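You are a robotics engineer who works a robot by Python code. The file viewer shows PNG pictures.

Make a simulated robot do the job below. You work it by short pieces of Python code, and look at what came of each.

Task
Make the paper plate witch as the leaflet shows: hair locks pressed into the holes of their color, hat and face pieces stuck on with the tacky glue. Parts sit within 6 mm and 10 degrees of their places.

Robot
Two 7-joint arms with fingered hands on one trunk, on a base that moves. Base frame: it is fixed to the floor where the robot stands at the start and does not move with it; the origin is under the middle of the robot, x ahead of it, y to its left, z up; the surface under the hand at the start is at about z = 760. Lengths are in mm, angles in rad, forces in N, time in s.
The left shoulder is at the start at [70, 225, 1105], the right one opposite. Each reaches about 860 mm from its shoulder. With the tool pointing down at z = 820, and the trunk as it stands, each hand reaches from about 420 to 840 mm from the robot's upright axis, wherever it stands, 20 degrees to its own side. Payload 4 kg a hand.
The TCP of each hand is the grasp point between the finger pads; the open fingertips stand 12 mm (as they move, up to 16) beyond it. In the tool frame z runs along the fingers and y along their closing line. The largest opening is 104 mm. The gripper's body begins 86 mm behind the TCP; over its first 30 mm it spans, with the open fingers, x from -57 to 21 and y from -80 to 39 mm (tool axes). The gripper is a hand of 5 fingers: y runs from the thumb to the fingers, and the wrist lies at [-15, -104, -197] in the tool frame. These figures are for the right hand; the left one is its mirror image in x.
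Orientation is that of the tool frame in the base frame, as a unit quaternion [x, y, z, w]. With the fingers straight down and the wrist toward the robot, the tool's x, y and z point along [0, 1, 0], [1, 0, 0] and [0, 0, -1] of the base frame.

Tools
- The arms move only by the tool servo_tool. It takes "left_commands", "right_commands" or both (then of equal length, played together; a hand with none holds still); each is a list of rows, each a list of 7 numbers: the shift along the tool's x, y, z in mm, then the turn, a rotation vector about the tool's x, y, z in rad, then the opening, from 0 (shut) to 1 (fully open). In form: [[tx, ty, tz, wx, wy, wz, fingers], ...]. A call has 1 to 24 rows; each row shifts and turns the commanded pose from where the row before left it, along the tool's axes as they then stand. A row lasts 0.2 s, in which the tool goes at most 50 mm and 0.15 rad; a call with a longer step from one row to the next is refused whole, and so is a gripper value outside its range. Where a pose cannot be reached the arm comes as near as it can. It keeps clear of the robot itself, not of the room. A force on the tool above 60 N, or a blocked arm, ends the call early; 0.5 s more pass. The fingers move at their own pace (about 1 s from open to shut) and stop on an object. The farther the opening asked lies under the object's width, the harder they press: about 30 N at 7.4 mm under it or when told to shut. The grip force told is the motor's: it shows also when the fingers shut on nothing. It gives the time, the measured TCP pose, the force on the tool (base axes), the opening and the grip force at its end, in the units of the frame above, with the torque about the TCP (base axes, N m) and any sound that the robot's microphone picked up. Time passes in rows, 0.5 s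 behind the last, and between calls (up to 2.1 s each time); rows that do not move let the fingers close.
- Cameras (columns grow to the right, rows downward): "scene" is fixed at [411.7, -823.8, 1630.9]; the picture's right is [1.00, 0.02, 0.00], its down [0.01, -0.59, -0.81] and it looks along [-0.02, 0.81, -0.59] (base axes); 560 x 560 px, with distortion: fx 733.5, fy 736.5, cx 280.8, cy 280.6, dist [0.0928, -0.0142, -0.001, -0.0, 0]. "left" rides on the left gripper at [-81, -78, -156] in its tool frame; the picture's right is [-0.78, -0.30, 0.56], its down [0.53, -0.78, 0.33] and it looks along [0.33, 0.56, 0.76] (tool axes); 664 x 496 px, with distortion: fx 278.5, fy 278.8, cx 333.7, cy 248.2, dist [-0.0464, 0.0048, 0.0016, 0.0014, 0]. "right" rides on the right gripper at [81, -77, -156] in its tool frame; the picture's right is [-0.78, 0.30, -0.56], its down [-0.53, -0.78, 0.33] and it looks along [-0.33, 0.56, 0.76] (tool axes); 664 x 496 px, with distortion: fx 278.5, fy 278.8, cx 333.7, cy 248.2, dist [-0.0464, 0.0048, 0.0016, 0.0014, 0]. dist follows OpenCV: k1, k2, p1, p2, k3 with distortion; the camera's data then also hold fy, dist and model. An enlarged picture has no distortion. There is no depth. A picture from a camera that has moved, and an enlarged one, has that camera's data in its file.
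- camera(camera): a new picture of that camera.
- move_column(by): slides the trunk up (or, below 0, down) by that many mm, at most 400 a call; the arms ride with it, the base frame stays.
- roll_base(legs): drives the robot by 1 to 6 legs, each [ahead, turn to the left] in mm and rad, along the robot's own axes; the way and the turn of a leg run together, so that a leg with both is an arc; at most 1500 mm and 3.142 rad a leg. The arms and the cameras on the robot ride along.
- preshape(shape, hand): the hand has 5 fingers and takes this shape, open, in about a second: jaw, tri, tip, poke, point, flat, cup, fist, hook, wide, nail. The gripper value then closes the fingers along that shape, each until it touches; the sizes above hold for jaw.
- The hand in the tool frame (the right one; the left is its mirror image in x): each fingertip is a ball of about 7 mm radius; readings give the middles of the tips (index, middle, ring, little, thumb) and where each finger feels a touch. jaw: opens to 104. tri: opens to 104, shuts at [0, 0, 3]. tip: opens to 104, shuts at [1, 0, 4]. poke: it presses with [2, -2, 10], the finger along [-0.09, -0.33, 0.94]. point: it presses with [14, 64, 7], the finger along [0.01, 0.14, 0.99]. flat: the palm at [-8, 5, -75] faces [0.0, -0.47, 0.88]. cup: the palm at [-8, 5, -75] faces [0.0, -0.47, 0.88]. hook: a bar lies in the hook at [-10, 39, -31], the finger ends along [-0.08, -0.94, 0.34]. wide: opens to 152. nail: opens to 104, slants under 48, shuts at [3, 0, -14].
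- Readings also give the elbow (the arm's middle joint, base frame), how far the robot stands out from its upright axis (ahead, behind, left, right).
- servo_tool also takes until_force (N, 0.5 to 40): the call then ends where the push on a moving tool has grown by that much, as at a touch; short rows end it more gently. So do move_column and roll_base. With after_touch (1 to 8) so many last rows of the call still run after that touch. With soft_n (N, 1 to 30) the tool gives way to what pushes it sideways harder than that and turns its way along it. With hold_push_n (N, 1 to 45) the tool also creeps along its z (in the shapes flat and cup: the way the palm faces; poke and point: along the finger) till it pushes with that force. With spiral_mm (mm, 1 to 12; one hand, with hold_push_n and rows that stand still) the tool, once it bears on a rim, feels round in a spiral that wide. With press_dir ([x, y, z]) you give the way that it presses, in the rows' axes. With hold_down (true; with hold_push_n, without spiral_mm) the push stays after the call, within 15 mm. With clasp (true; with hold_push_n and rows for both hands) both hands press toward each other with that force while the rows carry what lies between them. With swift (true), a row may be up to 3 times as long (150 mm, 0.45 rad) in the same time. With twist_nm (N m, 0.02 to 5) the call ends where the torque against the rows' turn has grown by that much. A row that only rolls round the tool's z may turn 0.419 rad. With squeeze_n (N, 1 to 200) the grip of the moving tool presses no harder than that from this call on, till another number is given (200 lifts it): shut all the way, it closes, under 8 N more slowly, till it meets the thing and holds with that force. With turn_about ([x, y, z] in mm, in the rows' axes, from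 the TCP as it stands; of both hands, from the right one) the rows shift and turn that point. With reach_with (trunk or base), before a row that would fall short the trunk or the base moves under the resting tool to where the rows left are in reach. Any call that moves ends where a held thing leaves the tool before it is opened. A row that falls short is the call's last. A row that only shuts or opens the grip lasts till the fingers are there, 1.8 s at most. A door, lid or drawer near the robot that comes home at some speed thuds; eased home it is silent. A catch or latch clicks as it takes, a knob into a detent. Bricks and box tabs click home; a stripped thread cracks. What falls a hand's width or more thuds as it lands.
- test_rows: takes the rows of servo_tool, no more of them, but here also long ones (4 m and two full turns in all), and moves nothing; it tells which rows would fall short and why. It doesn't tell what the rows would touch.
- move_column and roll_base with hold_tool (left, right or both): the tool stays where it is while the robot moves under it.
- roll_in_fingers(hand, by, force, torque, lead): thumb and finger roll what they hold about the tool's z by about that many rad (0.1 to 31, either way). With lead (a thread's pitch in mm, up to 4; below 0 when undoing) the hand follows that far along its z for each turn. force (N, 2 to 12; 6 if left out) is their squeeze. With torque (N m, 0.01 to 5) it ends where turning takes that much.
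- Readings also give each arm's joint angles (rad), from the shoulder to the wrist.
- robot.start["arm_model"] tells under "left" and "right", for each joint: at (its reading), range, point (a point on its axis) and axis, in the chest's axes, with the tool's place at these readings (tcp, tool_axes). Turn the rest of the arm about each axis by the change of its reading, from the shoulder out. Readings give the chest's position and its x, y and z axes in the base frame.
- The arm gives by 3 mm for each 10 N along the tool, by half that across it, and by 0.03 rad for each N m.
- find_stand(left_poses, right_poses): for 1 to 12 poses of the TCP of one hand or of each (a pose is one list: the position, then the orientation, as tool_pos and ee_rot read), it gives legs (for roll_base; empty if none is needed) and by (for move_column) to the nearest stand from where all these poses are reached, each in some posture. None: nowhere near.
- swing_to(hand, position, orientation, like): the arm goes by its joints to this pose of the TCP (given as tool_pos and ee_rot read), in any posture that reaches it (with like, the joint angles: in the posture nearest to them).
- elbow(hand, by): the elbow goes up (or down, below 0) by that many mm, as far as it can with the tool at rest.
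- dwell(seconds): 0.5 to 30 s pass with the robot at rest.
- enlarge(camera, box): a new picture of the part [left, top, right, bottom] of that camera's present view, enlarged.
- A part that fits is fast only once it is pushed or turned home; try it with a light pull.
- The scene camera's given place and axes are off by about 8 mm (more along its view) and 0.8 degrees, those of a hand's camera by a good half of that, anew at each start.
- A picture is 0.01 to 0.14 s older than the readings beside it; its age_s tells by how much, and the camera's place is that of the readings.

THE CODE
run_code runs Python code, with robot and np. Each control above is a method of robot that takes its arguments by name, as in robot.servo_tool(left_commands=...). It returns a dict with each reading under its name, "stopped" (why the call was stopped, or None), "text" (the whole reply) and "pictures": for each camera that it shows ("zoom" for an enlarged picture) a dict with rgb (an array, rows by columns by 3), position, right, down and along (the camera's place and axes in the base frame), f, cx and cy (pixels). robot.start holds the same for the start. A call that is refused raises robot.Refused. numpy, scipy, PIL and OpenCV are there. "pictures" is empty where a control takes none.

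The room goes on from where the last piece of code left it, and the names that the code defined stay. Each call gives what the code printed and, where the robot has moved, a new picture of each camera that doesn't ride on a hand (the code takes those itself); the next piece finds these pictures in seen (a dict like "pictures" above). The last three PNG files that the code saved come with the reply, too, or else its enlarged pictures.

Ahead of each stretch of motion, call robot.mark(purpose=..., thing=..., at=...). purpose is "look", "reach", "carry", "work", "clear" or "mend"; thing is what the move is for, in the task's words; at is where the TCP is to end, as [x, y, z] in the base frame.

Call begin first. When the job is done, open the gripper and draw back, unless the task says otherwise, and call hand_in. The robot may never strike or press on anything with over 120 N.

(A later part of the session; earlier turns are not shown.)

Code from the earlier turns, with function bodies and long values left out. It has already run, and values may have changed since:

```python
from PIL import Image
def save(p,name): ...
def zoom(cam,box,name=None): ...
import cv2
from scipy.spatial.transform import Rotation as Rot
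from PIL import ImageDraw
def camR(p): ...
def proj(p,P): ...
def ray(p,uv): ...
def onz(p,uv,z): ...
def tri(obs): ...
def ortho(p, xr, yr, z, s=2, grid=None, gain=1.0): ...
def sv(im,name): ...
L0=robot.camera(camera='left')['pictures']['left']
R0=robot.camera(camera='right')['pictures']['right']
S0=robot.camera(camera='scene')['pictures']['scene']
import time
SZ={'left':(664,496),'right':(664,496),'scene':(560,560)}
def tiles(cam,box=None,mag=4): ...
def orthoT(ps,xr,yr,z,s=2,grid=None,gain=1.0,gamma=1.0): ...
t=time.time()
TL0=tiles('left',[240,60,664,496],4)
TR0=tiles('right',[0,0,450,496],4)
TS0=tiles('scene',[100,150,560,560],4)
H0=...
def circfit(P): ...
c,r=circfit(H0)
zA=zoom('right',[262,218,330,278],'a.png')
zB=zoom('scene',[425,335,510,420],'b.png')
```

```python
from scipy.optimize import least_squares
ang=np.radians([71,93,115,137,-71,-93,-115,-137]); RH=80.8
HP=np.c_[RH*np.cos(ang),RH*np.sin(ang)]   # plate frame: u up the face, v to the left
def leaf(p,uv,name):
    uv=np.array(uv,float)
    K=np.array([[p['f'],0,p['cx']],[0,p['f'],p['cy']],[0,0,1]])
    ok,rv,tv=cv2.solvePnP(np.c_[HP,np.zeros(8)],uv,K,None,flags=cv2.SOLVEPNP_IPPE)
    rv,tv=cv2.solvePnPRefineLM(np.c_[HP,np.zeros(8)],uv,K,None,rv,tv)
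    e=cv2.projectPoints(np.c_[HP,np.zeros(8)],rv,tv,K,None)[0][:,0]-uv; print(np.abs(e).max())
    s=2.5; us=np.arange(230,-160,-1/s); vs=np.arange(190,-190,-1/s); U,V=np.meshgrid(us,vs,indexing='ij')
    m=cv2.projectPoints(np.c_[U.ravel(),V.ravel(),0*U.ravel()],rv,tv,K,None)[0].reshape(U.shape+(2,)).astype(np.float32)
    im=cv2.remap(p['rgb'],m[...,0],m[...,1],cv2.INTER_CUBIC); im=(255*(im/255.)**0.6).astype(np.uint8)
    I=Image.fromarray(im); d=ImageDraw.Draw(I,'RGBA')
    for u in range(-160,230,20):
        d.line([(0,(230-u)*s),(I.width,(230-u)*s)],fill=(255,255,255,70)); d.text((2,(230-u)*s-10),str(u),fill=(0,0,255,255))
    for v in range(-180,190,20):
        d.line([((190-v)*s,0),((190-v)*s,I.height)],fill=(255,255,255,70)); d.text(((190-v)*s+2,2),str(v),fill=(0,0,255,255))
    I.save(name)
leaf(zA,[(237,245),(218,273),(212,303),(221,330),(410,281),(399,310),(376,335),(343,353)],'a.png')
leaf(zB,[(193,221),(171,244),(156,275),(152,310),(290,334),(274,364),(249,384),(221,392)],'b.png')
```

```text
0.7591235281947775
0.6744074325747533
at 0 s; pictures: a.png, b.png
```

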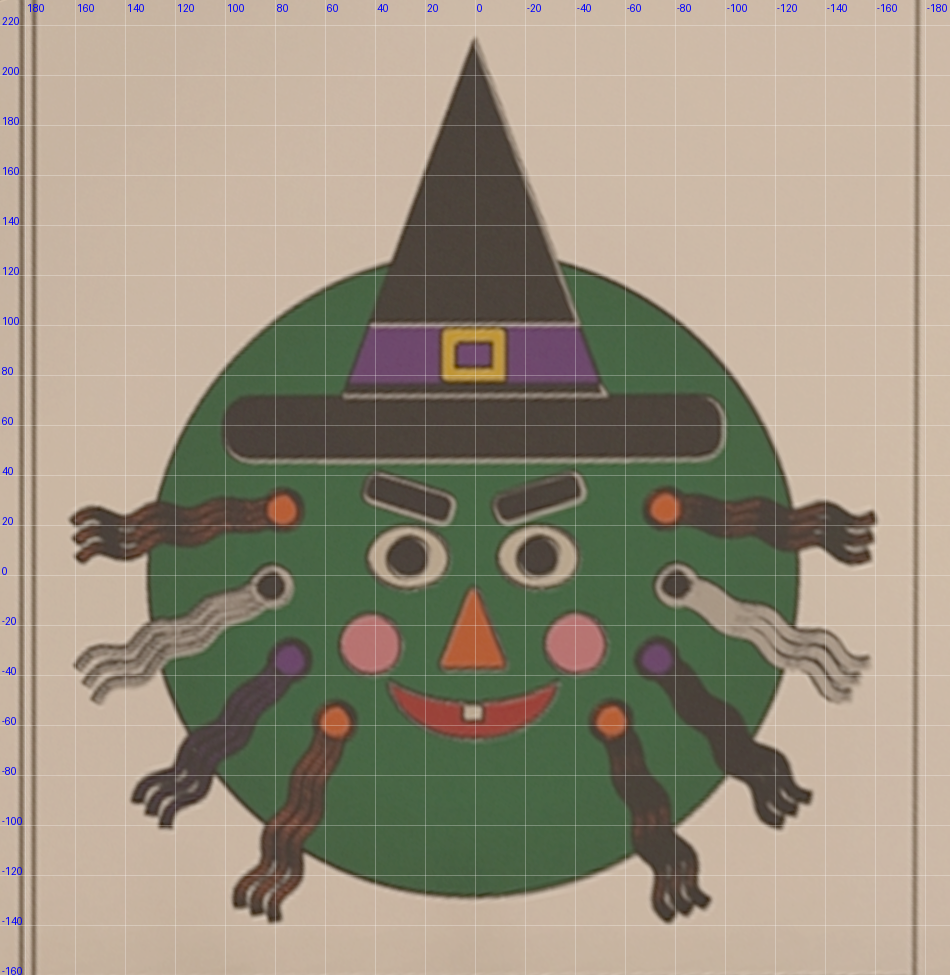

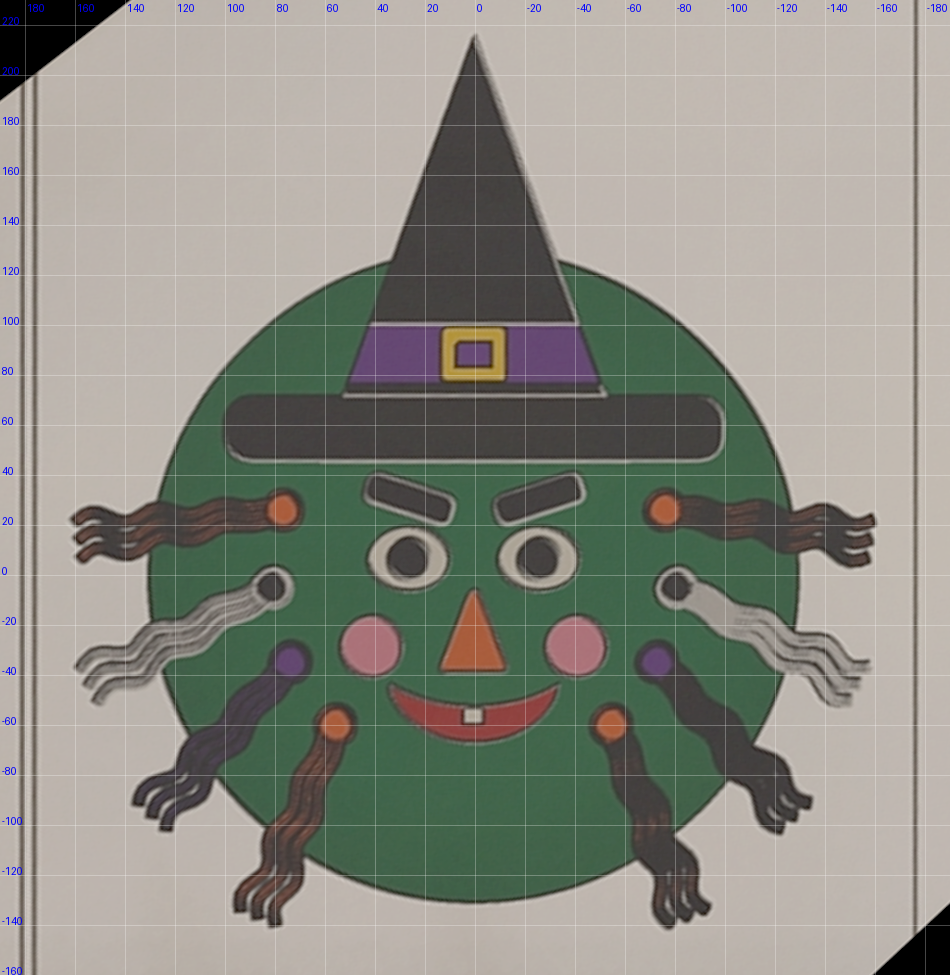

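```python
AM=robot.start['arm_model']
def rotm(a,t):
    a=a/np.linalg.norm(a); K=np.array([[0,-a[2],a[1]],[a[2],0,-a[0]],[-a[1],a[0],0]])
    return np.eye(3)+np.sin(t)*K+(1-np.cos(t))*K@K
AMn={h:{k:np.array(AM[h][k],float) for k in ['at','range','point','axis','tcp','tool_axes']} for h in AM}
def fk(h,q,full=False):
    m=AMn[h]; R=np.eye(3); t=np.zeros(3); pts=[]; axs=[]
    for i in range(7):
        pts.append(R@m['point'][i]+t); axs.append(R@m['axis'][i])
        Ri=rotm(m['axis'][i],q[i]-m['at'][i]); ti=m['point'][i]-Ri@m['point'][i]
        t=R@ti+t; R=R@Ri
    p=R@m['tcp']+t; Rt=R@m['tool_axes'].T
    return (p,Rt,np.array(pts),np.array(axs)) if full else (p,Rt)
def ik(h,p,Rt,q0,it=60,center=0.0):
    m=AMn[h]; q=np.array(q0,float); lo,hi=m['range'].T; mid=(lo+hi)/2; hr=(hi-lo)/2
    for k in range(it):
        pc,Rc,pts,axs=fk(h,q,True)
        e=np.r_[(p-pc)/300,Rot.from_matrix(Rt@Rc.T).as_rotvec()]
        J=np.r_[np.cross(axs,pc-pts).T/300,axs.T]
        Jp=J.T@np.linalg.inv(J@J.T+1e-4*np.eye(6))
        dq=Jp@e
        if center and k<it-8:
            g=-((q-mid)/hr)**5/hr; dq+=center*(np.eye(7)-Jp@J)@g
        elif np.abs(e).max()<1e-4: break
        n=np.abs(dq).max()
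        if n>0.3: dq*=0.3/n
        q=np.clip(q+dq,lo,hi)
    pc,Rc=fk(h,q)
    return q,np.linalg.norm(p-pc),Rot.from_matrix(Rt@Rc.T).magnitude(),np.minimum(q-lo,hi-q).min()
def Rdown(yaw):  # yaw (deg): heading of tool y
    a=np.radians(yaw); y=np.array([np.cos(a),np.sin(a),0]); z=np.array([0,0,-1.]); return np.c_[np.cross(y,z),y,z]
print(Rdown(0)); print(fk('left',AMn['left']['at']))
for n,uv,z in [('leg',(158,465),0),('bin front',(105,418),0),('bin right',(143,385),0),('corner FL',(105,230),760),('corner BL',(352,186),760),('corner FR',(226,535),760),('base edge',(130,497),200),('base edge',(190,555),200),('leaf TL',(427,156),1000),('wall floor',(5,300),0)]:
    X=onz(S0,uv,z); a=np.radians(23.1); print(n,X.round(),'uv',(X[0]*np.cos(a)+X[1]*np.sin(a)).round(),(-X[0]*np.sin(a)+X[1]*np.cos(a)).round())
print('leaf TL',tri([(S0,(427,156)),(L0,(269,154))]))
print('leaf BL',tri([(S0,(345,285)),(L0,(398,251)),(R0,(40,233))]))
print('leaf BR',tri([(S0,(463,429)),(L0,(531,78)),(R0,(308,279))]))
z1=zoom('scene',[0,180,280,560],'a.png')
z1=zoom('scene',[125,205,218,280],'b.png')
z1=zoom('left',[360,425,470,496],'c.png')
```

```text
[[-0.  1.  0.]
 [ 1.  0.  0.]
 [ 0.  0. -1.]]
(array([361.8, 380.4, -11. ]), array([[ 0.e+00,  1.e+00,  2.e-04],
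       [ 1.e+00,  0.e+00,  3.e-04],
       [ 3.e-04,  2.e-04, -1.e+00]]))
leg [ 37. 539.   0.] uv 245.0 481.0
bin front [-149.  712.   -0.] uv 142.0 714.0
bin right [-61. 853.   0.] uv 278.0 808.0
corner FL [-10. 556. 760.] uv 209.0 515.0
corner BL [549. 771. 760.] uv 808.0 493.0
corner FR [ 323. -213.  760.] uv 214.0 -323.0
base edge [ 33. 277. 200.] uv 139.0 242.0
base edge [192. 129. 200.] uv 228.0 44.0
leaf TL [ 659.  450. 1000.] uv 783.0 155.0
wall floor [-631. 1279.    0.] uv -79.0 1424.0
leaf TL (array([ 660.23052903,  438.004014  , 1017.50864823]), [np.float64(11.28336127183736), np.float64(11.283361271837302)])
leaf BL (array([537.3227254 , 384.52416618, 756.16262282]), [np.float64(24.814076958575512), np.float64(10.041743411182093), np.float64(14.952148029843032)])
leaf BR (array([6.99626986e+02, 8.64834089e-02, 7.58049787e+02]), [np.float64(19.488337812887522), np.float64(10.299971120954622), np.float64(10.791696862618757)])
at 0 s; pictures: a.png, b.png, c.png
```

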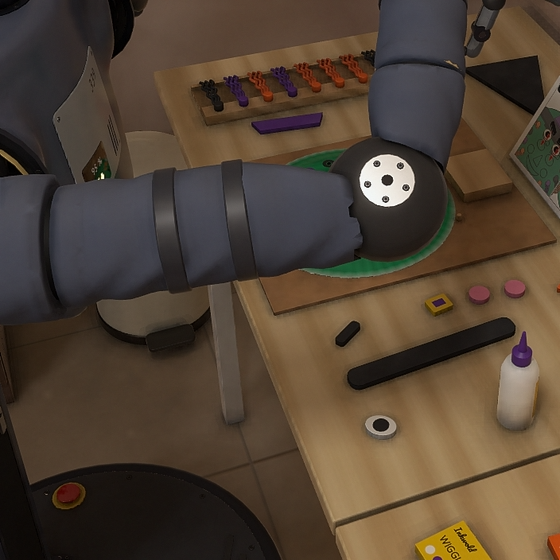

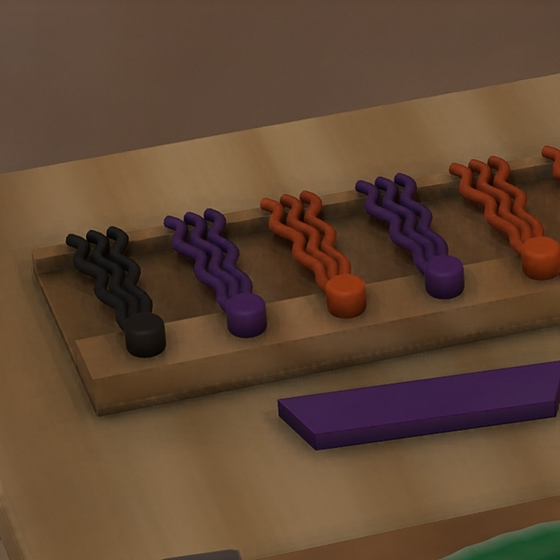

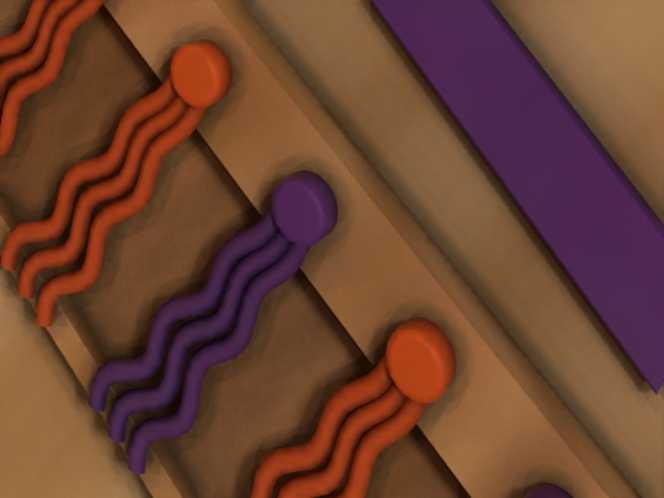

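```python
def toChest(P,R,stand):  # stand: u,v,heading(deg),chest z  (plate frame)
    Rz=Rot.from_euler('z',stand[2],degrees=True).as_matrix()
    return Rz.T@(np.array(P,float)-[stand[0],stand[1],stand[3]]),Rz.T@R
Q0={'left':np.array([0.3,0.8,0.2,1.7,1.2,-0.8,0.3]),'right':np.array([0.3,0.8,0.2,1.7,1.2,-0.8,0.3])}
def yawrange(h,P,stand,y0=-30,mar=0.08):
    p,R=toChest(P,Rdown(y0),stand); q,e,er,m=ik(h,p,R,AMn[h]['at'],100,0.5)
    if e>2 or er>0.02: return None
    out=[]
    for sg in (-1,1):
        qq=q.copy(); y=y0
        while abs(y-y0)<300:
            p,R=toChest(P,Rdown(y+sg*10),stand); q2,e,er,m=ik(h,p,R,qq,25,0.3)
            if e>2 or er>0.02 or m<mar: break
            qq=q2; y+=sg*10
        out.append(y)
    return out,q.round(2)
t=time.time()
for stand in [(-415,-109,0,1105),(-415,-109,0,1250),(-480,-60,0,1200),(-450,-109,10,1250)]:
    print(stand)
    for P in [(-108,262,790),(20,262,790),(151,262,790),(26,76,790),(26,-76,790),(-59,-55,790),(330,200,770),(173,-327,770)]:
        print('  ',P,yawrange('left',P,stand))
print(time.time()-t)
```

```text
(-415, -109, 0, 1105)
   (-108, 262, 790) ([-220, -20], array([-0.6 ,  0.6 ,  0.71,  2.34,  1.21, -1.4 , -0.48]))
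   (20, 262, 790) ([-200, 70], array([-0.25,  1.13,  0.16,  2.03,  1.26, -1.03, -0.2 ]))
   (151, 262, 790) ([-140, 140], array([ 0.59,  1.05, -0.58,  1.58,  1.31, -1.03, -0.28]))
   (26, 76, 790) ([-230, 80], array([ 0.58,  1.05, -0.87,  2.25,  0.78, -1.11,  0.55]))
   (26, -76, 790) None
   (-59, -55, 790) None
   (330, 200, 770) None
   (173, -327, 770) None
(-415, -109, 0, 1250)
   (-108, 262, 790) ([-220, 120], array([-0.56,  0.38,  0.49,  2.03,  1.02, -1.18, -0.83]))
   (20, 262, 790) ([-190, 160], array([-0.2 ,  0.78,  0.02,  1.76,  1.07, -0.94, -0.51]))
   (151, 262, 790) ([-100, 150], array([ 0.37,  0.76, -0.39,  1.3 ,  1.16, -0.91, -0.57]))
   (26, 76, 790) ([-230, 90], array([ 0.12,  0.76, -0.63,  1.96,  0.53, -0.93,  0.24]))
   (26, -76, 790) ([-230, 60], array([ 0.43,  0.5 , -1.08,  1.88,  0.25, -1.1 ,  0.64]))
   (-59, -55, 790) ([-260, 70], array([ 0.15,  0.58, -0.99,  2.12,  0.07, -1.15,  0.63]))
   (330, 200, 770) None
   (173, -327, 770) None
(-480, -60, 0, 1200)
   (-108, 262, 790) ([-220, 100], array([-0.43,  0.71,  0.19,  2.13,  0.93, -1.07, -0.34]))
   (20, 262, 790) ([-190, 110], array([ 0.17,  0.93, -0.37,  1.76,  1.04, -0.92, -0.19]))
   (151, 262, 790) ([-80, 120], array([ 0.67,  0.72, -0.66,  1.22,  1.15, -0.93, -0.4 ]))
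   (26, 76, 790) ([-210, 50], array([ 0.54,  0.72, -0.92,  1.87,  0.6 , -1.02,  0.42]))
   (26, -76, 790) None
   (-59, -55, 790) None
   (330, 200, 770) None
   (173, -327, 770) None
(-450, -109, 10, 1250)
   (-108, 262, 790) ([-210, 120], array([-0.25,  0.81, -0.09,  1.91,  1.05, -0.92, -0.51]))
   (20, 262, 790) ([-170, 140], array([ 0.31,  0.78, -0.51,  1.54,  1.1 , -0.9 , -0.47]))
   (151, 262, 790) ([-60, 100], array([ 0.76,  0.51, -0.71,  0.93,  1.22, -0.89, -0.71]))
   (26, 76, 790) ([-200, 90], array([ 0.49,  0.6 , -0.94,  1.72,  0.64, -0.91,  0.17]))
   (26, -76, 790) None
   (-59, -55, 790) ([-240, 70], array([ 0.42,  0.44, -1.17,  1.92,  0.23, -1.11,  0.57]))
   (330, 200, 770) None
   (173, -327, 770) None
15.82533597946167
at 0 s; pictures: none, as the robot has not moved
```

```python
def rotv(a,t):  # vectorised over t
    a=a/np.linalg.norm(a); K=np.array([[0,-a[2],a[1]],[a[2],0,-a[0]],[-a[1],a[0],0]]); t=np.asarray(t)[...,None,None]
    return np.eye(3)+np.sin(t)*K+(1-np.cos(t))*(K@K)
def sub1(w,u,v):
    up=u-(u@w)[...,None]*w; vp=v-(v@w)[...,None]*w
    return np.arctan2(np.cross(up,vp)@w,(up*vp).sum(-1))
def three(R,a1,a2,a3):
    a1,a2,a3=[a/np.linalg.norm(a) for a in (a1,a2,a3)]
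    v=R@a3; u=a3; d=a1@a2
    al=(d*(a2@u)-v@a1)/(d*d-1); be=(d*(v@a1)-a2@u)/(d*d-1); cr=np.cross(a1,a2)
    g=np.sqrt(np.clip(1-al**2-be**2-2*al*be*d,0,None)/(cr@cr)); out=[]
    for sg in (1,-1):
        z=al[:,None]*a1+be[:,None]*a2+sg*g[:,None]*cr
        t2=sub1(a2,np.broadcast_to(u,z.shape),z); t1=sub1(a1,z,v)
        R3=np.transpose(rotv(a1,t1)@rotv(a2,t2),(0,2,1))@R
        x=np.cross(a3,a2); t3=sub1(a3,np.broadcast_to(x,z.shape),R3@x); out.append(np.c_[t1,t2,t3])
    return out
SW=np.radians(np.arange(-180,180,5.))
def ikall(h,p,Rt):
    m=AMn[h]; S=m['point'][1]; W0=m['point'][5]; E0=m['point'][3]; ax=m['axis']; R0_=m['tool_axes'].T
    W=p+Rt@(R0_.T@(W0-m['tcp'])); d=np.linalg.norm(W-S)
    ts=np.linspace(0.035,2.513,300)-m['at'][3]; ds=np.linalg.norm(rotv(ax[3],ts)@(W0-E0)+E0-S,axis=1)
    k=ds.argmax(); ts=ts[k:]; ds=ds[k:]
    if d>ds[0] or d<ds[-1]: return None
    t4=np.interp(d,ds[::-1],ts[::-1]); R4=rotm(ax[3],t4); w1=R4@(W0-E0)+E0-S; n1=w1/np.linalg.norm(w1); n=(W-S)/d
    e1=(E0-S)-((E0-S)@n1)*n1; e1/=np.linalg.norm(e1); e=np.array([0,0,-1.])+n[2]*n; e/=np.linalg.norm(e)
    Rb=np.c_[n,e,np.cross(n,e)]@np.c_[n1,e1,np.cross(n1,e1)].T
    Rs=rotv(n,SW*(1 if h=='left' else -1))@Rb; El=Rs@(E0-S)+S
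    Rw=np.transpose(Rs@R4,(0,2,1))@(Rt@R0_.T); lo,hi=m['range'].T; sols=[]
    for a in three(Rs,*ax[:3]):
        for b in three(Rw,*ax[4:]):
            q=np.c_[a,np.full(len(SW),t4),b]+m['at']; q=(q-(lo+hi)/2+np.pi)%(2*np.pi)-np.pi+(lo+hi)/2
            sols.append((q,np.minimum(q-lo,hi-q).min(1)))
    return sols,El,W
def best(h,P,R,stand,br=None):
    p,Rt=toChest(P,R,stand); r=ikall(h,p,Rt)
    if r is None: return None
    sols,El,W=r; sg=1 if h=='left' else -1; b=None
    for i,(q,mg) in enumerate(sols):
        if br is not None and i not in br: continue
        mg=np.where((sg*El[:,1]>200)|(El[:,0]>250),mg,-9); k=mg.argmax()
        if b is None or mg[k]>b[0]: b=(round(mg[k],2),i,int(round(np.degrees(SW[k]))),q[k].round(2),El[k].round())
    return b
r=ikall('left',*fk('left',AMn['left']['at']))
for i,(q,mg) in enumerate(r[0]): k=np.abs(q-AMn['left']['at']).max(1).argmin(); print(i,np.degrees(SW[k]),q[k].round(2))
for stand in [(-415,-109,0,1105),(-415,-109,0,1230),(-440,-60,0,1200)]:
    print(stand)
    for P in [(-108,262,790),(20,262,790),(151,262,790),(26,76,790),(26,-76,790),(-59,-55,790),(330,200,770),(173,-327,770),(198,-226,770),(-86,-344,770)]:
        s=''
        for y in range(-210,181,30):
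            b=best('left',P,Rdown(y),stand); s+=' %4d:%s'%(y,'  --  ' if b is None or b[0]<0 else '%.2f/%d'%b[:2])
        print('  ',str(P).ljust(18),s)
```

```text
0 55.0 [ 0.23  1.45  0.62  2.24  1.6  -1.79  0.62]
1 -160.0 [ 3.   -0.29  2.19  2.24  1.07  0.91  1.61]
2 95.0 [ 0.76  2.07 -0.28  2.24  1.89 -1.16  0.5 ]
3 155.0 [ 0.32  2.92 -0.54  2.24 -0.03  0.51  2.6 ]
(-415, -109, 0, 1105)
   (-108, 262, 790)    -210:0.30/1 -180:0.32/0 -150:0.47/0 -120:0.58/1  -90:0.49/3  -60:0.35/0  -30:0.17/3    0:0.01/3   30:  --     60:  --     90:0.06/3  120:0.23/1  150:0.30/1  180:0.32/0
   (20, 262, 790)      -210:0.29/1 -180:0.33/1 -150:0.40/1 -120:0.59/0  -90:0.85/1  -60:0.69/1  -30:0.48/2    0:0.32/3   30:0.26/0   60:0.32/1   90:0.32/1  120:0.31/1  150:0.29/1  180:0.33/1
   (151, 262, 790)     -210:0.25/1 -180:0.22/0 -150:0.18/0 -120:0.40/1  -90:0.72/1  -60:0.94/1  -30:0.93/0    0:0.76/0   30:0.71/0   60:0.58/0   90:0.43/0  120:0.34/1  150:0.25/1  180:0.22/0
   (26, 76, 790)       -210:0.37/1 -180:0.45/1 -150:0.60/1 -120:0.79/1  -90:0.63/0  -60:0.43/0  -30:0.26/1    0:0.19/1   30:0.25/0   60:0.38/1   90:0.35/1  120:0.37/1  150:0.37/1  180:0.45/1
   (26, -76, 790)      -210:0.39/1 -180:0.50/1 -150:0.69/1 -120:0.87/0  -90:0.65/0  -60:0.45/1  -30:0.35/0    0:0.37/0   30:0.46/0   60:0.41/1   90:0.34/1  120:0.33/1  150:0.39/1  180:0.50/1
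   (-59, -55, 790)     -210:0.48/1 -180:0.62/0 -150:0.68/1 -120:0.52/0  -90:0.33/0  -60:0.16/0  -30:0.07/1    0:0.10/1   30:0.24/0   60:0.39/1   90:0.38/1  120:0.43/1  150:0.48/1  180:0.62/0
   (330, 200, 770)     -210:  --   -180:  --   -150:  --   -120:  --    -90:  --    -60:  --    -30:0.52/1    0:0.85/0   30:0.85/0   60:0.53/1   90:  --    120:  --    150:  --    180:  --  
   (173, -327, 770)    -210:  --   -180:  --   -150:  --   -120:  --    -90:  --    -60:0.18/0  -30:0.15/1    0:  --     30:  --     60:  --     90:  --    120:  --    150:  --    180:  --  
   (198, -226, 770)    -210:  --   -180:  --   -150:  --   -120:  --    -90:0.31/0  -60:0.46/0  -30:0.45/0    0:0.32/1   30:0.12/0   60:  --     90:  --    120:  --    150:  --    180:  --  
   (-86, -344, 770)    -210:  --   -180:  --   -150:0.09/1 -120:0.26/0  -90:0.32/0  -60:0.28/1  -30:0.16/0    0:0.00/0   30:  --     60:  --     90:  --    120:  --    150:  --    180:  --  
(-415, -109, 0, 1230)
   (-108, 262, 790)    -210:0.43/1 -180:0.52/1 -150:0.66/0 -120:0.80/1  -90:0.72/0  -60:0.58/3  -30:0.43/0    0:0.29/2   30:0.22/0   60:0.23/0   90:0.33/1  120:0.37/1  150:0.43/1  180:0.52/1
   (20, 262, 790)      -210:0.44/1 -180:0.46/1 -150:0.56/1 -120:0.73/1  -90:1.00/1  -60:0.91/1  -30:0.71/0    0:0.56/0   30:0.50/0   60:0.56/0   90:0.46/1  120:0.44/1  150:0.44/1  180:0.46/1
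   (151, 262, 790)     -210:0.36/1 -180:  --   -150:  --   -120:  --    -90:0.62/0  -60:1.03/1  -30:1.16/0    0:0.98/0   30:0.93/0   60:0.71/0   90:0.56/1  120:0.46/1  150:0.36/1  180:  --  
   (26, 76, 790)       -210:0.44/1 -180:0.55/0 -150:0.67/1 -120:0.90/1  -90:0.85/0  -60:0.65/0  -30:0.51/0    0:0.44/0   30:0.49/0   60:0.39/1   90:0.39/1  120:0.39/1  150:0.44/1  180:0.55/0
   (26, -76, 790)      -210:0.38/1 -180:0.51/0 -150:0.69/1 -120:0.87/1  -90:0.87/0  -60:0.68/0  -30:0.58/0    0:0.60/0   30:0.43/0   60:0.38/1   90:0.33/1  120:0.32/1  150:0.38/1  180:0.51/0
   (-59, -55, 790)     -210:0.50/1 -180:0.62/0 -150:0.81/0 -120:0.74/1  -90:0.56/1  -60:0.41/0  -30:0.34/0    0:0.37/0   30:0.38/0   60:0.32/1   90:0.36/1  120:0.41/1  150:0.50/1  180:0.62/0
   (330, 200, 770)     -210:  --   -180:  --   -150:  --   -120:  --    -90:  --    -60:  --    -30:  --      0:0.34/0   30:0.35/0   60:  --     90:  --    120:  --    150:  --    180:  --  
   (173, -327, 770)    -210:  --   -180:  --   -150:  --   -120:  --    -90:  --    -60:  --    -30:  --      0:  --     30:  --     60:  --     90:  --    120:  --    150:  --    180:  --  
   (198, -226, 770)    -210:  --   -180:  --   -150:  --   -120:  --    -90:  --    -60:0.32/0  -30:0.34/0    0:0.21/1   30:  --     60:  --     90:  --    120:  --    150:  --    180:  --  
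   (-86, -344, 770)    -210:  --   -180:  --   -150:0.00/1 -120:0.21/1  -90:0.31/0  -60:0.31/0  -30:0.20/0    0:0.03/0   30:  --     60:  --     90:  --    120:  --    150:  --    180:  --  
(-440, -60, 0, 1200)
   (-108, 262, 790)    -210:0.43/1 -180:0.54/0 -150:0.63/1 -120:0.72/0  -90:0.61/0  -60:0.46/0  -30:0.30/0    0:0.18/0   30:0.13/0   60:0.18/1   90:0.31/1  120:0.36/1  150:0.43/1  180:0.54/0
   (20, 262, 790)      -210:0.40/1 -180:0.44/1 -150:0.53/1 -120:0.72/1  -90:1.01/1  -60:0.82/1  -30:0.62/0    0:0.49/0   30:0.46/0   60:0.49/0   90:0.40/1  120:0.41/1  150:0.40/1  180:0.44/1
   (151, 262, 790)     -210:  --   -180:  --   -150:  --   -120:  --    -90:0.71/0  -60:1.05/0  -30:1.10/0    0:0.94/0   30:0.90/0   60:0.66/0   90:0.50/0  120:0.43/1  150:  --    180:  --  
   (26, 76, 790)       -210:0.42/1 -180:0.50/0 -150:0.65/1 -120:0.88/1  -90:0.86/1  -60:0.66/0  -30:0.51/0    0:0.47/0   30:0.48/0   60:0.42/1   90:0.39/1  120:0.39/1  150:0.42/1  180:0.50/0
   (26, -76, 790)      -210:0.23/0 -180:0.35/1 -150:0.55/0 -120:0.73/1  -90:0.87/0  -60:0.76/0  -30:0.66/0    0:0.61/0   30:0.43/0   60:0.30/1   90:0.22/1  120:0.20/1  150:0.23/0  180:0.35/1
   (-59, -55, 790)     -210:0.40/1 -180:0.56/1 -150:0.74/1 -120:0.82/0  -90:0.62/0  -60:0.46/0  -30:0.39/0    0:0.44/0   30:0.36/1   60:0.29/1   90:0.29/1  120:0.32/1  150:0.40/1  180:0.56/1
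   (330, 200, 770)     -210:  --   -180:  --   -150:  --   -120:  --    -90:  --    -60:  --    -30:  --      0:  --     30:  --     60:  --     90:  --    120:  --    150:  --    180:  --  
   (173, -327, 770)    -210:  --   -180:  --   -150:  --   -120:  --    -90:  --    -60:  --    -30:  --      0:  --     30:  --     60:  --     90:  --    120:  --    150:  --    180:  --  
   (198, -226, 770)    -210:  --   -180:  --   -150:  --   -120:  --    -90:  --    -60:  --    -30:0.11/0    0:  --     30:  --     60:  --     90:  --    120:  --    150:  --    180:  --  
   (-86, -344, 770)    -210:  --   -180:  --   -150:  --   -120:0.03/0  -90:0.15/0  -60:0.15/1  -30:0.05/0    0:  --     30:  --     60:  --     90:  --    120:  --    150:  --    180:  --
at 0 s; pictures: none, as the robot has not moved
```

```python
def Rz(d): return Rot.from_euler('z',d,degrees=True).as_matrix()
def Rside(beta,alpha):  # tool x up, z along heading beta, pitched down alpha
    a=np.radians(alpha); z=np.array([np.cos(a),0,-np.sin(a)]); x=np.array([np.sin(a),0,np.cos(a)])
    return Rz(beta)@np.c_[x,np.cross(z,x),z]
def Rglue(beta,pitch,roll=0):  # tool x down, z along heading beta, pitched down
    a=np.radians(pitch); z=np.array([np.cos(a),0,-np.sin(a)]); x=-np.array([np.sin(a),0,np.cos(a)])
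    return Rz(beta)@np.c_[x,np.cross(z,x),z]@Rz(roll)
KL=[((-108,262,795),-180),((-71,262,795),-180),((40,262,795),-175),((3,262,795),-10),((151,262,795),-10),((26,76,790),0),((-59,55,790),55),((26,-76,790),-7),((-59,-55,790),-68),((-4,-80,850),-27),
    ((330,200,770),-3),((102,0,790),90),((-22,215,770),-96),((88,0,795),0),((4,-268,770),-86),((38,-203,770),-80),((201,227,770),-23),((133,201,770),-83),((-73,-209,770),-57),((-86,-344,770),-123),((0,0,790),0)]
KR=[((53,-376,825),Rside(40,10)),((80,0,850),Rglue(40,20)),((-50,0,850),Rglue(40,20)),((198,-226,770),Rdown(98)),((-25,0,790),Rdown(-90)),((173,-327,770),Rdown(133)),((-58,0,790),Rdown(0)),((88,-205,770),Rdown(60)),((-28,41,790),Rdown(45))]
def score(stand):
    a=[best('left',P,Rdown(y),stand,[0,1]) for P,y in KL]; b=[best('right',P,R,stand,[0,1]) for P,R in KR]
    f=lambda l:[(-1 if x is None else x[0]) for x in l]
    return f(a),f(b)
for stand in [(-415,-109,-23,1105),(-415,-109,-23,1200),(-415,-109,-23,1260),(-415,-109,-10,1200),(-415,-109,0,1150),(-415,-109,0,1200),(-415,-109,10,1200),(-380,-109,0,1200),(-380,-115,-10,1220)]:
    a,b=score(stand); print(stand,'\n  L',' '.join('%.2f'%x for x in a),'\n  R',' '.join('%.2f'%x for x in b))
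```

```text
(-415, -109, -23, 1105) 
  L 0.34 0.45 0.52 0.22 0.60 -1.00 -1.00 0.05 -1.00 -1.00 1.19 0.31 0.45 0.14 0.54 0.47 0.80 0.72 0.12 0.74 -1.00 
  R 0.54 0.44 0.56 -1.00 -0.44 -1.00 0.06 0.63 0.12
(-415, -109, -23, 1200) 
  L 0.41 0.42 0.50 0.39 0.75 0.16 0.10 0.24 0.14 0.04 1.09 0.38 0.45 0.32 0.71 0.65 0.98 1.12 0.33 0.71 0.12 
  R 0.83 0.39 0.61 -1.00 -9.00 -1.00 0.13 0.57 0.15
(-415, -109, -23, 1260) 
  L 0.38 0.74 0.64 0.54 0.87 0.33 0.28 0.41 0.32 0.18 0.90 0.43 0.54 0.47 0.87 0.80 1.14 1.19 0.50 0.66 0.29 
  R 1.03 0.33 0.59 -1.00 -1.00 -1.00 0.13 0.51 0.15
(-415, -109, -10, 1200) 
  L 0.51 0.48 0.45 0.41 0.83 0.26 0.23 0.39 0.26 0.19 0.86 0.41 0.78 0.47 0.73 0.84 1.09 1.06 0.47 0.43 0.24 
  R 0.70 0.67 0.61 -1.00 -0.18 -1.00 0.29 0.89 0.35
(-415, -109, 0, 1150) 
  L 0.43 0.41 0.36 0.38 0.86 0.27 0.23 0.42 0.27 0.24 0.72 0.38 0.77 0.51 0.53 0.71 1.13 0.94 0.48 0.23 0.25 
  R 0.46 0.75 0.37 0.79 0.03 0.44 0.31 0.74 0.52
(-415, -109, 0, 1200) 
  L 0.49 0.46 0.42 0.47 0.95 0.37 0.27 0.52 0.38 0.31 0.52 0.41 0.87 0.60 0.51 0.68 1.24 0.98 0.59 0.22 0.35 
  R 0.63 0.87 0.50 0.63 0.02 -1.00 0.33 0.84 0.52
(-415, -109, 10, 1200) 
  L 0.47 0.44 0.39 0.57 1.10 0.49 0.31 0.65 0.50 0.44 -1.00 0.30 0.93 0.75 0.30 0.46 1.04 0.83 0.55 0.00 0.47 
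  R 0.58 0.73 0.40 0.95 0.18 0.58 0.38 0.70 0.63
(-380, -109, 0, 1200) 
  L 0.50 0.49 0.46 0.39 0.82 0.27 0.24 0.42 0.28 0.22 0.86 0.40 0.76 0.49 0.54 0.71 1.08 1.02 0.51 0.24 0.26 
  R 0.57 0.76 0.42 0.86 0.02 0.57 0.28 0.71 0.52
(-380, -115, -10, 1220) 
  L 0.53 0.57 0.50 0.40 0.77 0.23 0.20 0.35 0.23 0.13 1.02 0.38 0.74 0.41 0.75 0.76 1.01 1.13 0.44 0.44 0.21 
  R 0.70 0.69 0.59 0.44 -0.17 -1.00 0.27 0.91 0.35
at 0 s; pictures: none, as the robot has not moved
```

```python
from scipy import ndimage as ndi
def patch(ps,c,z,h=16,s=8):
    im=orthoT(ps,(c[0]-h,c[0]+h),(c[1]-h,c[1]+h),z,s)
    return im,(lambda r,cc:np.array([c[0]+h-r/s,c[1]+h-cc/s,z]))
def scal(im,kind):
    f=cv2.GaussianBlur(im.astype(np.float32),(0,0),1.0); R,G,B=f[...,0],f[...,1],f[...,2]; S=R+G+B+15
    if kind=='ring': return (R-G)/S>-0.10
    if kind=='pupil':
        return S<0.55*np.percentile(S,93)
    if kind=='tooth': return (R-G)/S<0.22
    if kind=='bk': return (B-G)/S>-0.08
AREA={'ring':228,'pupil':215,'tooth':52,'bk':125}
def blob(ps,X,kind,h=20,s=6,show=None):
    im,f=patch(ps,X[:2],X[2],h,s)
    m=scal(im,kind)&(im.sum(2)>0); lab,n=ndi.label(m); b=None
    for i in range(1,n+1):
        k=ndi.binary_fill_holes(lab==i); a=k.sum()/s/s
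        if not 0.72*AREA[kind]<a<1.3*AREA[kind]: continue
        if k[0].any() or k[-1].any() or k[:,0].any() or k[:,-1].any() or (im.sum(2)==0)[ndi.binary_dilation(k,iterations=2)&~k].any(): continue
        r,c=ndi.center_of_mass(k); P=f(r,c); d=np.linalg.norm(P-X)
        if b is None or d<b[0]: b=(d,P,a)
    return None if b is None else (b[1],b[2])
LM={}
for i in range(8): LM['h%d'%i]=(np.r_[H0[i],778.],'ring')
LM['eyeL']=(np.array([383.5,500,766.]),'pupil'); LM['eyeR']=(np.array([395.5,-87,766.]),'pupil')
LM['tooth']=(np.array([627.5,31.5,766.]),'tooth'); LM['bk']=(np.array([454,91,766.]),'bk')
OBS=[]  # (cam, view id, camera pos, camera R, name, unit dir in camera frame)
def addobs(cam,vid,raw,name,P,cor=None):
    c=cor or raw; d=camR(c)@(P-np.array(c['position'])); OBS.append((cam,vid,np.array(raw['position'],float),camR(raw),name,d/np.linalg.norm(d)))
for cam,vid,T,off in [('left','L0',TL0,(0,0,0)),('right','R0',TR0,(0,0,0)),('scene','S0',TS0,(-33,-5,0))]:
    for n,(X,k) in LM.items():
        b=blob(T,X+off,k)
        if b is not None: print(vid,n,b[0].round(1),round(b[1])); addobs(cam,vid,T[0],n,b[0])
```

```text
L0 h0 [333.7 343.8 778. ] 250
L0 h1 [303.9 335.7 778. ] 211
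L0 h2 [279.3 317.  778. ] 229
L0 h3 [263.4 290.5 778. ] 247
L0 h4 [393.8 203.1 778. ] 249
L0 h5 [367.4 187.2 778. ] 214
L0 h6 [336.9 182.2 778. ] 233
L0 h7 [306.8 189.1 778. ] 246
L0 eyeL [383.8 500.  766. ] 212
L0 tooth [618.9  38.9 766. ] 61
L0 bk [447.3  97.1 766. ] 134
R0 h4 [399.3 198.8 778. ] 243
R0 h5 [372.8 182.9 778. ] 215
R0 h6 [342.3 178.  778. ] 231
R0 h7 [312.3 184.9 778. ] 241
R0 eyeR [395.6 -87.1 766. ] 218
R0 tooth [627.6  31.2 766. ] 59
R0 bk [454.   91.2 766. ] 136
S0 eyeR [ 361.5 -102.1  766. ] 218
at 0 s; pictures: none, as the robot has not moved
```

```python
for n in ['tooth','bk']:
    X,k=LM[n]; b=blob(TS0,X+[-33,-13,0],k); print(n,b)
    if b: addobs('scene','S0',TS0[0],n,b[0])
robot.mark(purpose='reach',thing='hair lock',at=[183,491,1178])
r=robot.move_column(by=85)
r=robot.roll_base(legs=[[0,0.403]])
print(r['text']); ST=r
L1=robot.camera(camera='left')['pictures']['left']; R1=robot.camera(camera='right')['pictures']['right']
save(L1,'a.png'); save(R1,'b.png')
```

```text
tooth None
bk (array([418.29176138,  73.32510161, 766.        ]), np.float64(134.41666666666666))
time: 3.6
left_tool_pos: [184.2, 493.6, 1178.3]
left_ee_rot: [0.552, 0.834, -0.001, 0.0]
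left_ft_force: [-0.4, 0.3, 0.6]
left_torque: [-0.05, -0.04, -0.03]
left_opening: 103.6
left_grasp_force: 0.0
left_shape: jaw
left_fingertips: [[-6.5, 58.4, 2.8], [11.0, 58.9, 4.3], [28.6, 59.4, 0.2], [43.4, 57.2, -18.4], [0.7, -59.0, 1.7]]
left_joint angles: [0.229, 1.438, 0.613, 2.248, 1.597, -1.796, 0.616]
left_elbow: [-130.9, 545.3, 1161.9]
right_tool_pos: [447.2, 303.9, 1181.0]
right_ee_rot: [0.552, 0.834, 0.0, 0.0]
right_ft_force: [0.7, -0.1, -0.6]
right_torque: [-0.02, -0.01, 0.01]
right_opening: 103.5
right_grasp_force: 0.1
right_shape: jaw
right_fingertips: [[5.7, 57.8, 2.8], [-10.8, 59.5, 3.5], [-28.1, 59.2, -0.3], [-43.1, 57.3, -19.7], [-0.3, -58.9, 1.7]]
right_joint angles: [1.581, -0.122, -0.972, 1.431, 0.761, -2.011, 1.159]
right_elbow: [432.0, -1.1, 1207.6]
trunk travel left (down, up): [-688.0, 252.0]
robot x, y, heading: [-0.4, 2.0, 0.398]
stands out: [606.0, 270.0, 626.0, 308.0]
chest position: [0.1, 0.8, 1192.5]
chest axes: [[0.9203, 0.3912, 0.0001], [-0.3912, 0.9203, -0.0008], [-0.0004, 0.0007, 1.0]]
at 4 s; pictures: scene, a.png, b.png
```

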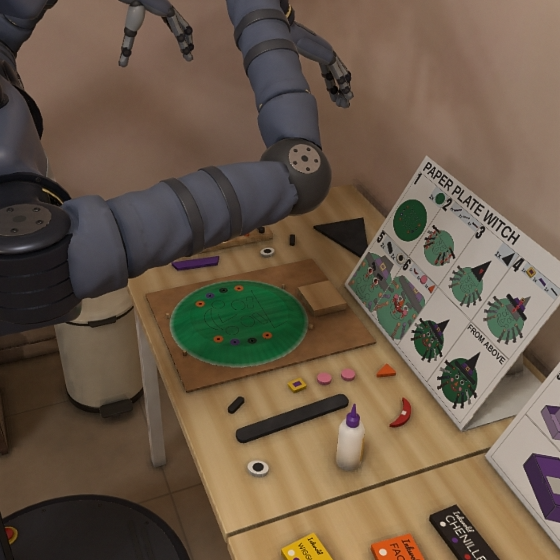

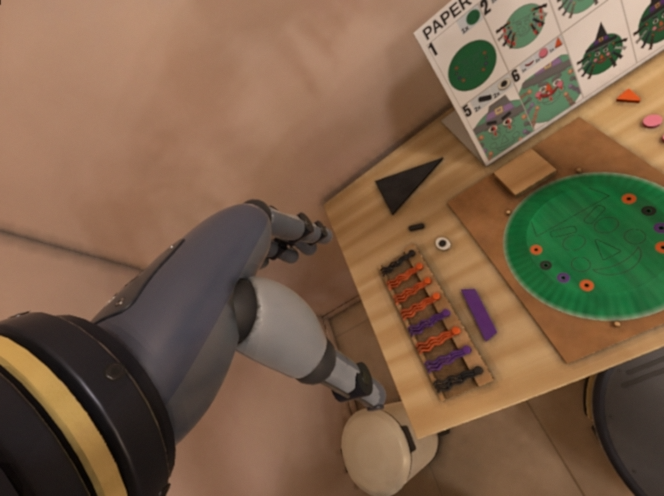

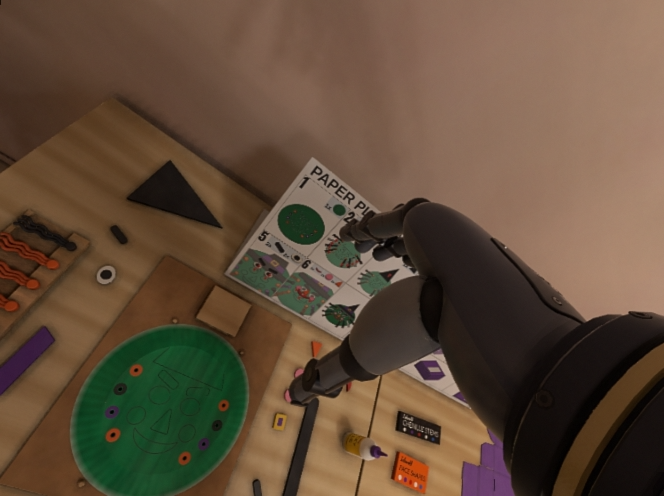

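```python
TL1=tiles('left',[365,80,664,410],5); TR1=tiles('right',[0,150,420,496],5); TS1=tiles('scene',[160,205,425,485],5)
for cam,vid,T,off in [('left','L1',TL1,(0,0,0)),('right','R1',TR1,(0,0,0)),('scene','S1',TS1,(-34,-15,0))]:
    for n,(X,k) in LM.items():
        b=blob(T,X+off,k,h=24)
        if b is not None: print(vid,n,b[0].round(1),round(b[1])); addobs(cam,vid,T[0],n,b[0])
CAMS=['left','right','scene']; CAL={c:np.zeros(6) for c in CAMS}
def cor(p,cam):
    d=CAL[cam]; R=camR(p); q=dict(p); q['position']=np.array(p['position'],float)+R.T@d[:3]
    Rn=Rot.from_rotvec(d[3:]).as_matrix().T@R; q['right'],q['down'],q['along']=Rn; return q
def corT(T,cam): return [cor(p,cam) for p in T]
EXTRA=[]  # (name, axis, value, sigma)
def ba(verbose=True,vs=(0.35,0.0007)):
    global VIEWC
    names=sorted({o[4] for o in OBS}); vids=sorted({o[1] for o in OBS if o[0]!='scene'})
    ni={n:i for i,n in enumerate(names)}; vi={v:i for i,v in enumerate(vids)}
    ci=np.array([CAMS.index(o[0]) for o in OBS]); pi=np.array([ni[o[4]] for o in OBS]); wi=np.array([vi.get(o[1],-1) for o in OBS])
    Pp=np.array([o[2] for o in OBS]); RR=np.array([o[3] for o in OBS]); D=np.array([o[5] for o in OBS])
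    x0=np.r_[np.concatenate([CAL[c] for c in CAMS]),np.concatenate([LM[n][0] for n in names]),np.zeros(6*len(vids))]
    sg=np.r_[[3,3,3,.006,.006,.006]*2,[7,7,10,.012,.012,.012]]
    hs=[ni[n] for n in names if n[0]=='h' and n[1].isdigit()]; ps=[ni[n] for n in ['eyeL','eyeR','tooth','bk'] if n in ni]
    def res(x,split=False):
        C=x[:18].reshape(3,6); X=x[18:18+3*len(names)].reshape(-1,3); V=np.r_[x[18+3*len(names):].reshape(-1,6),np.zeros((1,6))]
        d=C[ci]+V[wi]; Q=np.einsum('nij,nj->ni',RR,X[pi]-Pp)-d[:,:3]; Q=Rot.from_rotvec(d[:,3:]).inv().apply(Q)
        e=np.cross(Q,D); n=np.linalg.norm(Q,axis=1)
        if split: return np.linalg.norm(e,axis=1)
        r=[(e/(0.1+0.0003*n[:,None])).ravel(),x[:18]/sg,(V[:-1]/np.r_[[vs[0]]*3,[vs[1]]*3]).ravel(),(X[hs,2]-X[hs,2].mean())/0.1,(X[ps,2]-X[ps,2].mean())/1.0]
        r.append([(X[ni[n],a]-v)/s for n,a,v,s in EXTRA])
        return np.concatenate(r)
    s=least_squares(res,x0,x_scale='jac',loss='soft_l1',f_scale=2.5); x=s.x
    for i,c in enumerate(CAMS): CAL[c]=x[6*i:6*i+6]
    for n in names: LM[n]=(x[18+3*ni[n]:21+3*ni[n]].copy(),LM[n][1])
    VIEWC={v:x[18+3*len(names):].reshape(-1,6)[vi[v]] for v in vids}
    e=res(x,True); sd=np.sqrt(np.diag(np.linalg.inv(s.jac.T@s.jac)))
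    if verbose:
        for i,c in enumerate(CAMS): print(c,CAL[c][:3].round(1),np.degrees(CAL[c][3:]).round(2),'sd',sd[6*i:6*i+3].round(1))
        for n in names: print(n,LM[n][0].round(1),sd[18+3*ni[n]:21+3*ni[n]].round(1))
        print('res',e.mean().round(2),[(OBS[i][1],OBS[i][4],e[i].round(2)) for i in np.argsort(-e)[:4]])
ba()
```

```text
L1 h0 [334.9 343.6 778. ] 249
L1 h1 [305.1 335.6 778. ] 213
L1 h2 [280.4 316.8 778. ] 231
L1 h3 [264.5 290.2 778. ] 247
L1 h4 [395.1 202.6 778. ] 248
L1 h5 [368.6 186.6 778. ] 216
L1 eyeL [384.7 500.8 766. ] 213
R1 h0 [339.7 343.6 778. ] 244
R1 h1 [309.8 335.6 778. ] 214
R1 h2 [285.1 316.9 778. ] 228
R1 h3 [269.2 290.4 778. ] 243
R1 h4 [399.6 202.3 778. ] 246
R1 h5 [373.1 186.5 778. ] 215
R1 h6 [342.5 181.7 778. ] 233
R1 h7 [312.3 188.7 778. ] 244
R1 eyeL [391.2 500.8 766. ] 221
R1 bk [453.6  95.7 766. ] 137
S1 h0 [303.6 323.3 778. ] 245
S1 h1 [273.9 316.2 778. ] 202
S1 h2 [249.4 298.3 778. ] 225
S1 h3 [233.6 272.5 778. ] 246
S1 h4 [363.9 183.5 778. ] 242
S1 h5 [337.7 168.4 778. ] 207
S1 h6 [307.4 164.1 778. ] 230
S1 h7 [277.3 171.5 778. ] 244
S1 eyeL [353.5 472.1 766. ] 215
S1 eyeR [ 361.5 -102.2  766. ] 219
S1 tooth [589.6  12.3 766. ] 55
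S1 bk [418.3  73.3 766. ] 135
left [-0.2  0.2 -0.5] [0.23 0.03 0.17] sd [2.  1.9 2.1]
right [-2.4 -0.  -0.7] [-0.34 -0.16 -0.04] sd [2.1 2.3 2.1]
scene [ 5.6 -1.9 -3.4] [ 0.35  1.08 -0.58] sd [4.4 3.7 5.6]
bk [449.4  93.1 760.7] [2.1 1.8 3.3]
eyeL [387.2 501.5 760.9] [2.5 2.7 3.3]
eyeR [390.1 -86.9 760.7] [1.9 1.9 3.3]
h0 [335.2 343.3 776.2] [2.  2.  3.2]
h1 [305.2 335.4 776.2] [1.9 2.  3.2]
h2 [280.3 316.7 776.2] [1.8 1.9 3.2]
h3 [264.3 290.1 776.2] [1.8 1.8 3.2]
h4 [394.9 201.6 776.2] [2.  1.8 3.2]
h5 [368.3 185.7 776.2] [1.9 1.7 3.2]
h6 [337.6 180.9 776.2] [1.8 1.6 3.2]
h7 [307.4 187.9 776.2] [1.7 1.6 3.2]
tooth [623.9  32.6 760.3] [2.9 2.2 3.3]
res 0.05 [('L0', 'tooth', np.float64(0.2)), ('S1', 'h4', np.float64(0.18)), ('L1', 'eyeL', np.float64(0.17)), ('R0', 'tooth', np.float64(0.16))]
at 4 s; pictures: 110_zoom.png, 111_zoom.png, 112_zoom.png
```

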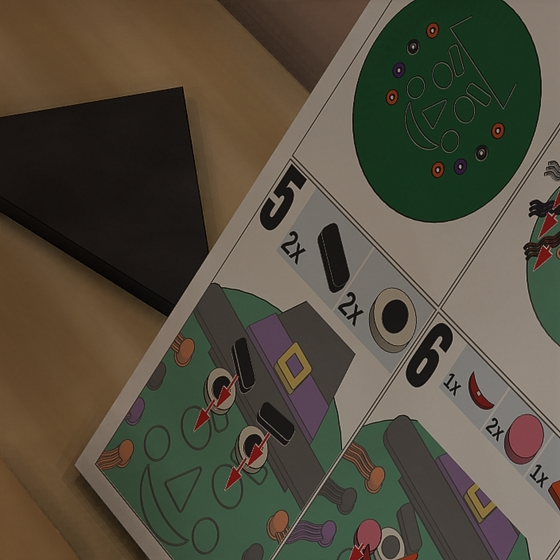

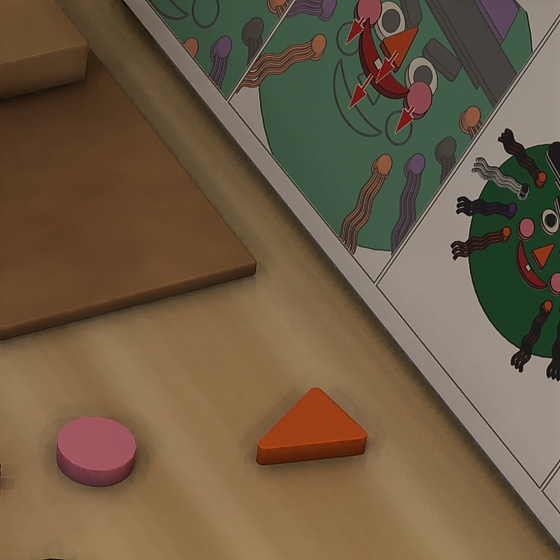

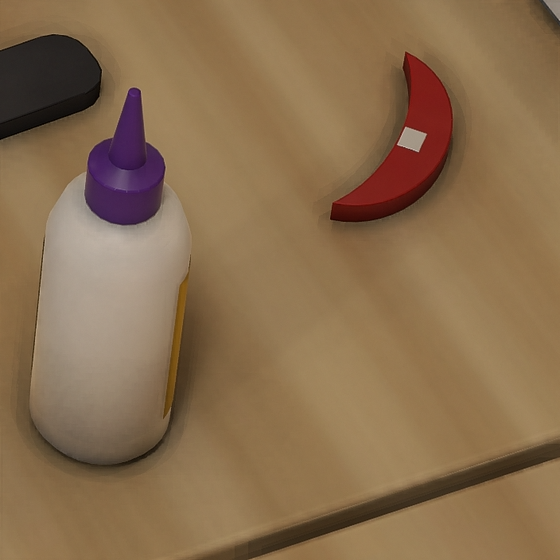

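```python
WO=np.array([340.3,262.0,0]); WH=23.1; RW=Rz(WH)
def w2b(P): return np.asarray(P,float)@RW.T+WO
def b2w(P): return (np.asarray(P,float)-WO)@RW
def camW(p,cam):
    q=cor(p,cam); q['position']=b2w(q['position'])
    for k in ['right','down','along']: q[k]=np.array(q[k])@RW
    return q
def TW(T,cam): return [camW(p,cam) for p in T]
for i in range(8): print(i,b2w(LM['h%d'%i][0]).round(1))
zl=zoom('right',[330,420,400,472]); im=np.rot90(zl['rgb'],1); sv(np.ascontiguousarray(im),'c.png')
sv(orthoT(TW(TL1,'left'),(-140,190),(170,380),778,3,20,1.4),'a.png')
sv(orthoT(TW(TR1,'right'),(40,420),(60,380),761,2.5,20,1.5),'b.png')
```

```text
0 [ 27.2  76.8 776.2]
1 [ -3.5  81.3 776.2]
2 [-33.7  73.8 776.2]
3 [-58.9  55.7 776.2]
4 [ 26.5 -77.  776.2]
5 [ -4.2 -81.2 776.2]
6 [-34.3 -73.6 776.2]
7 [-59.3 -55.2 776.2]
at 4 s; pictures: c.png, a.png, b.png
```

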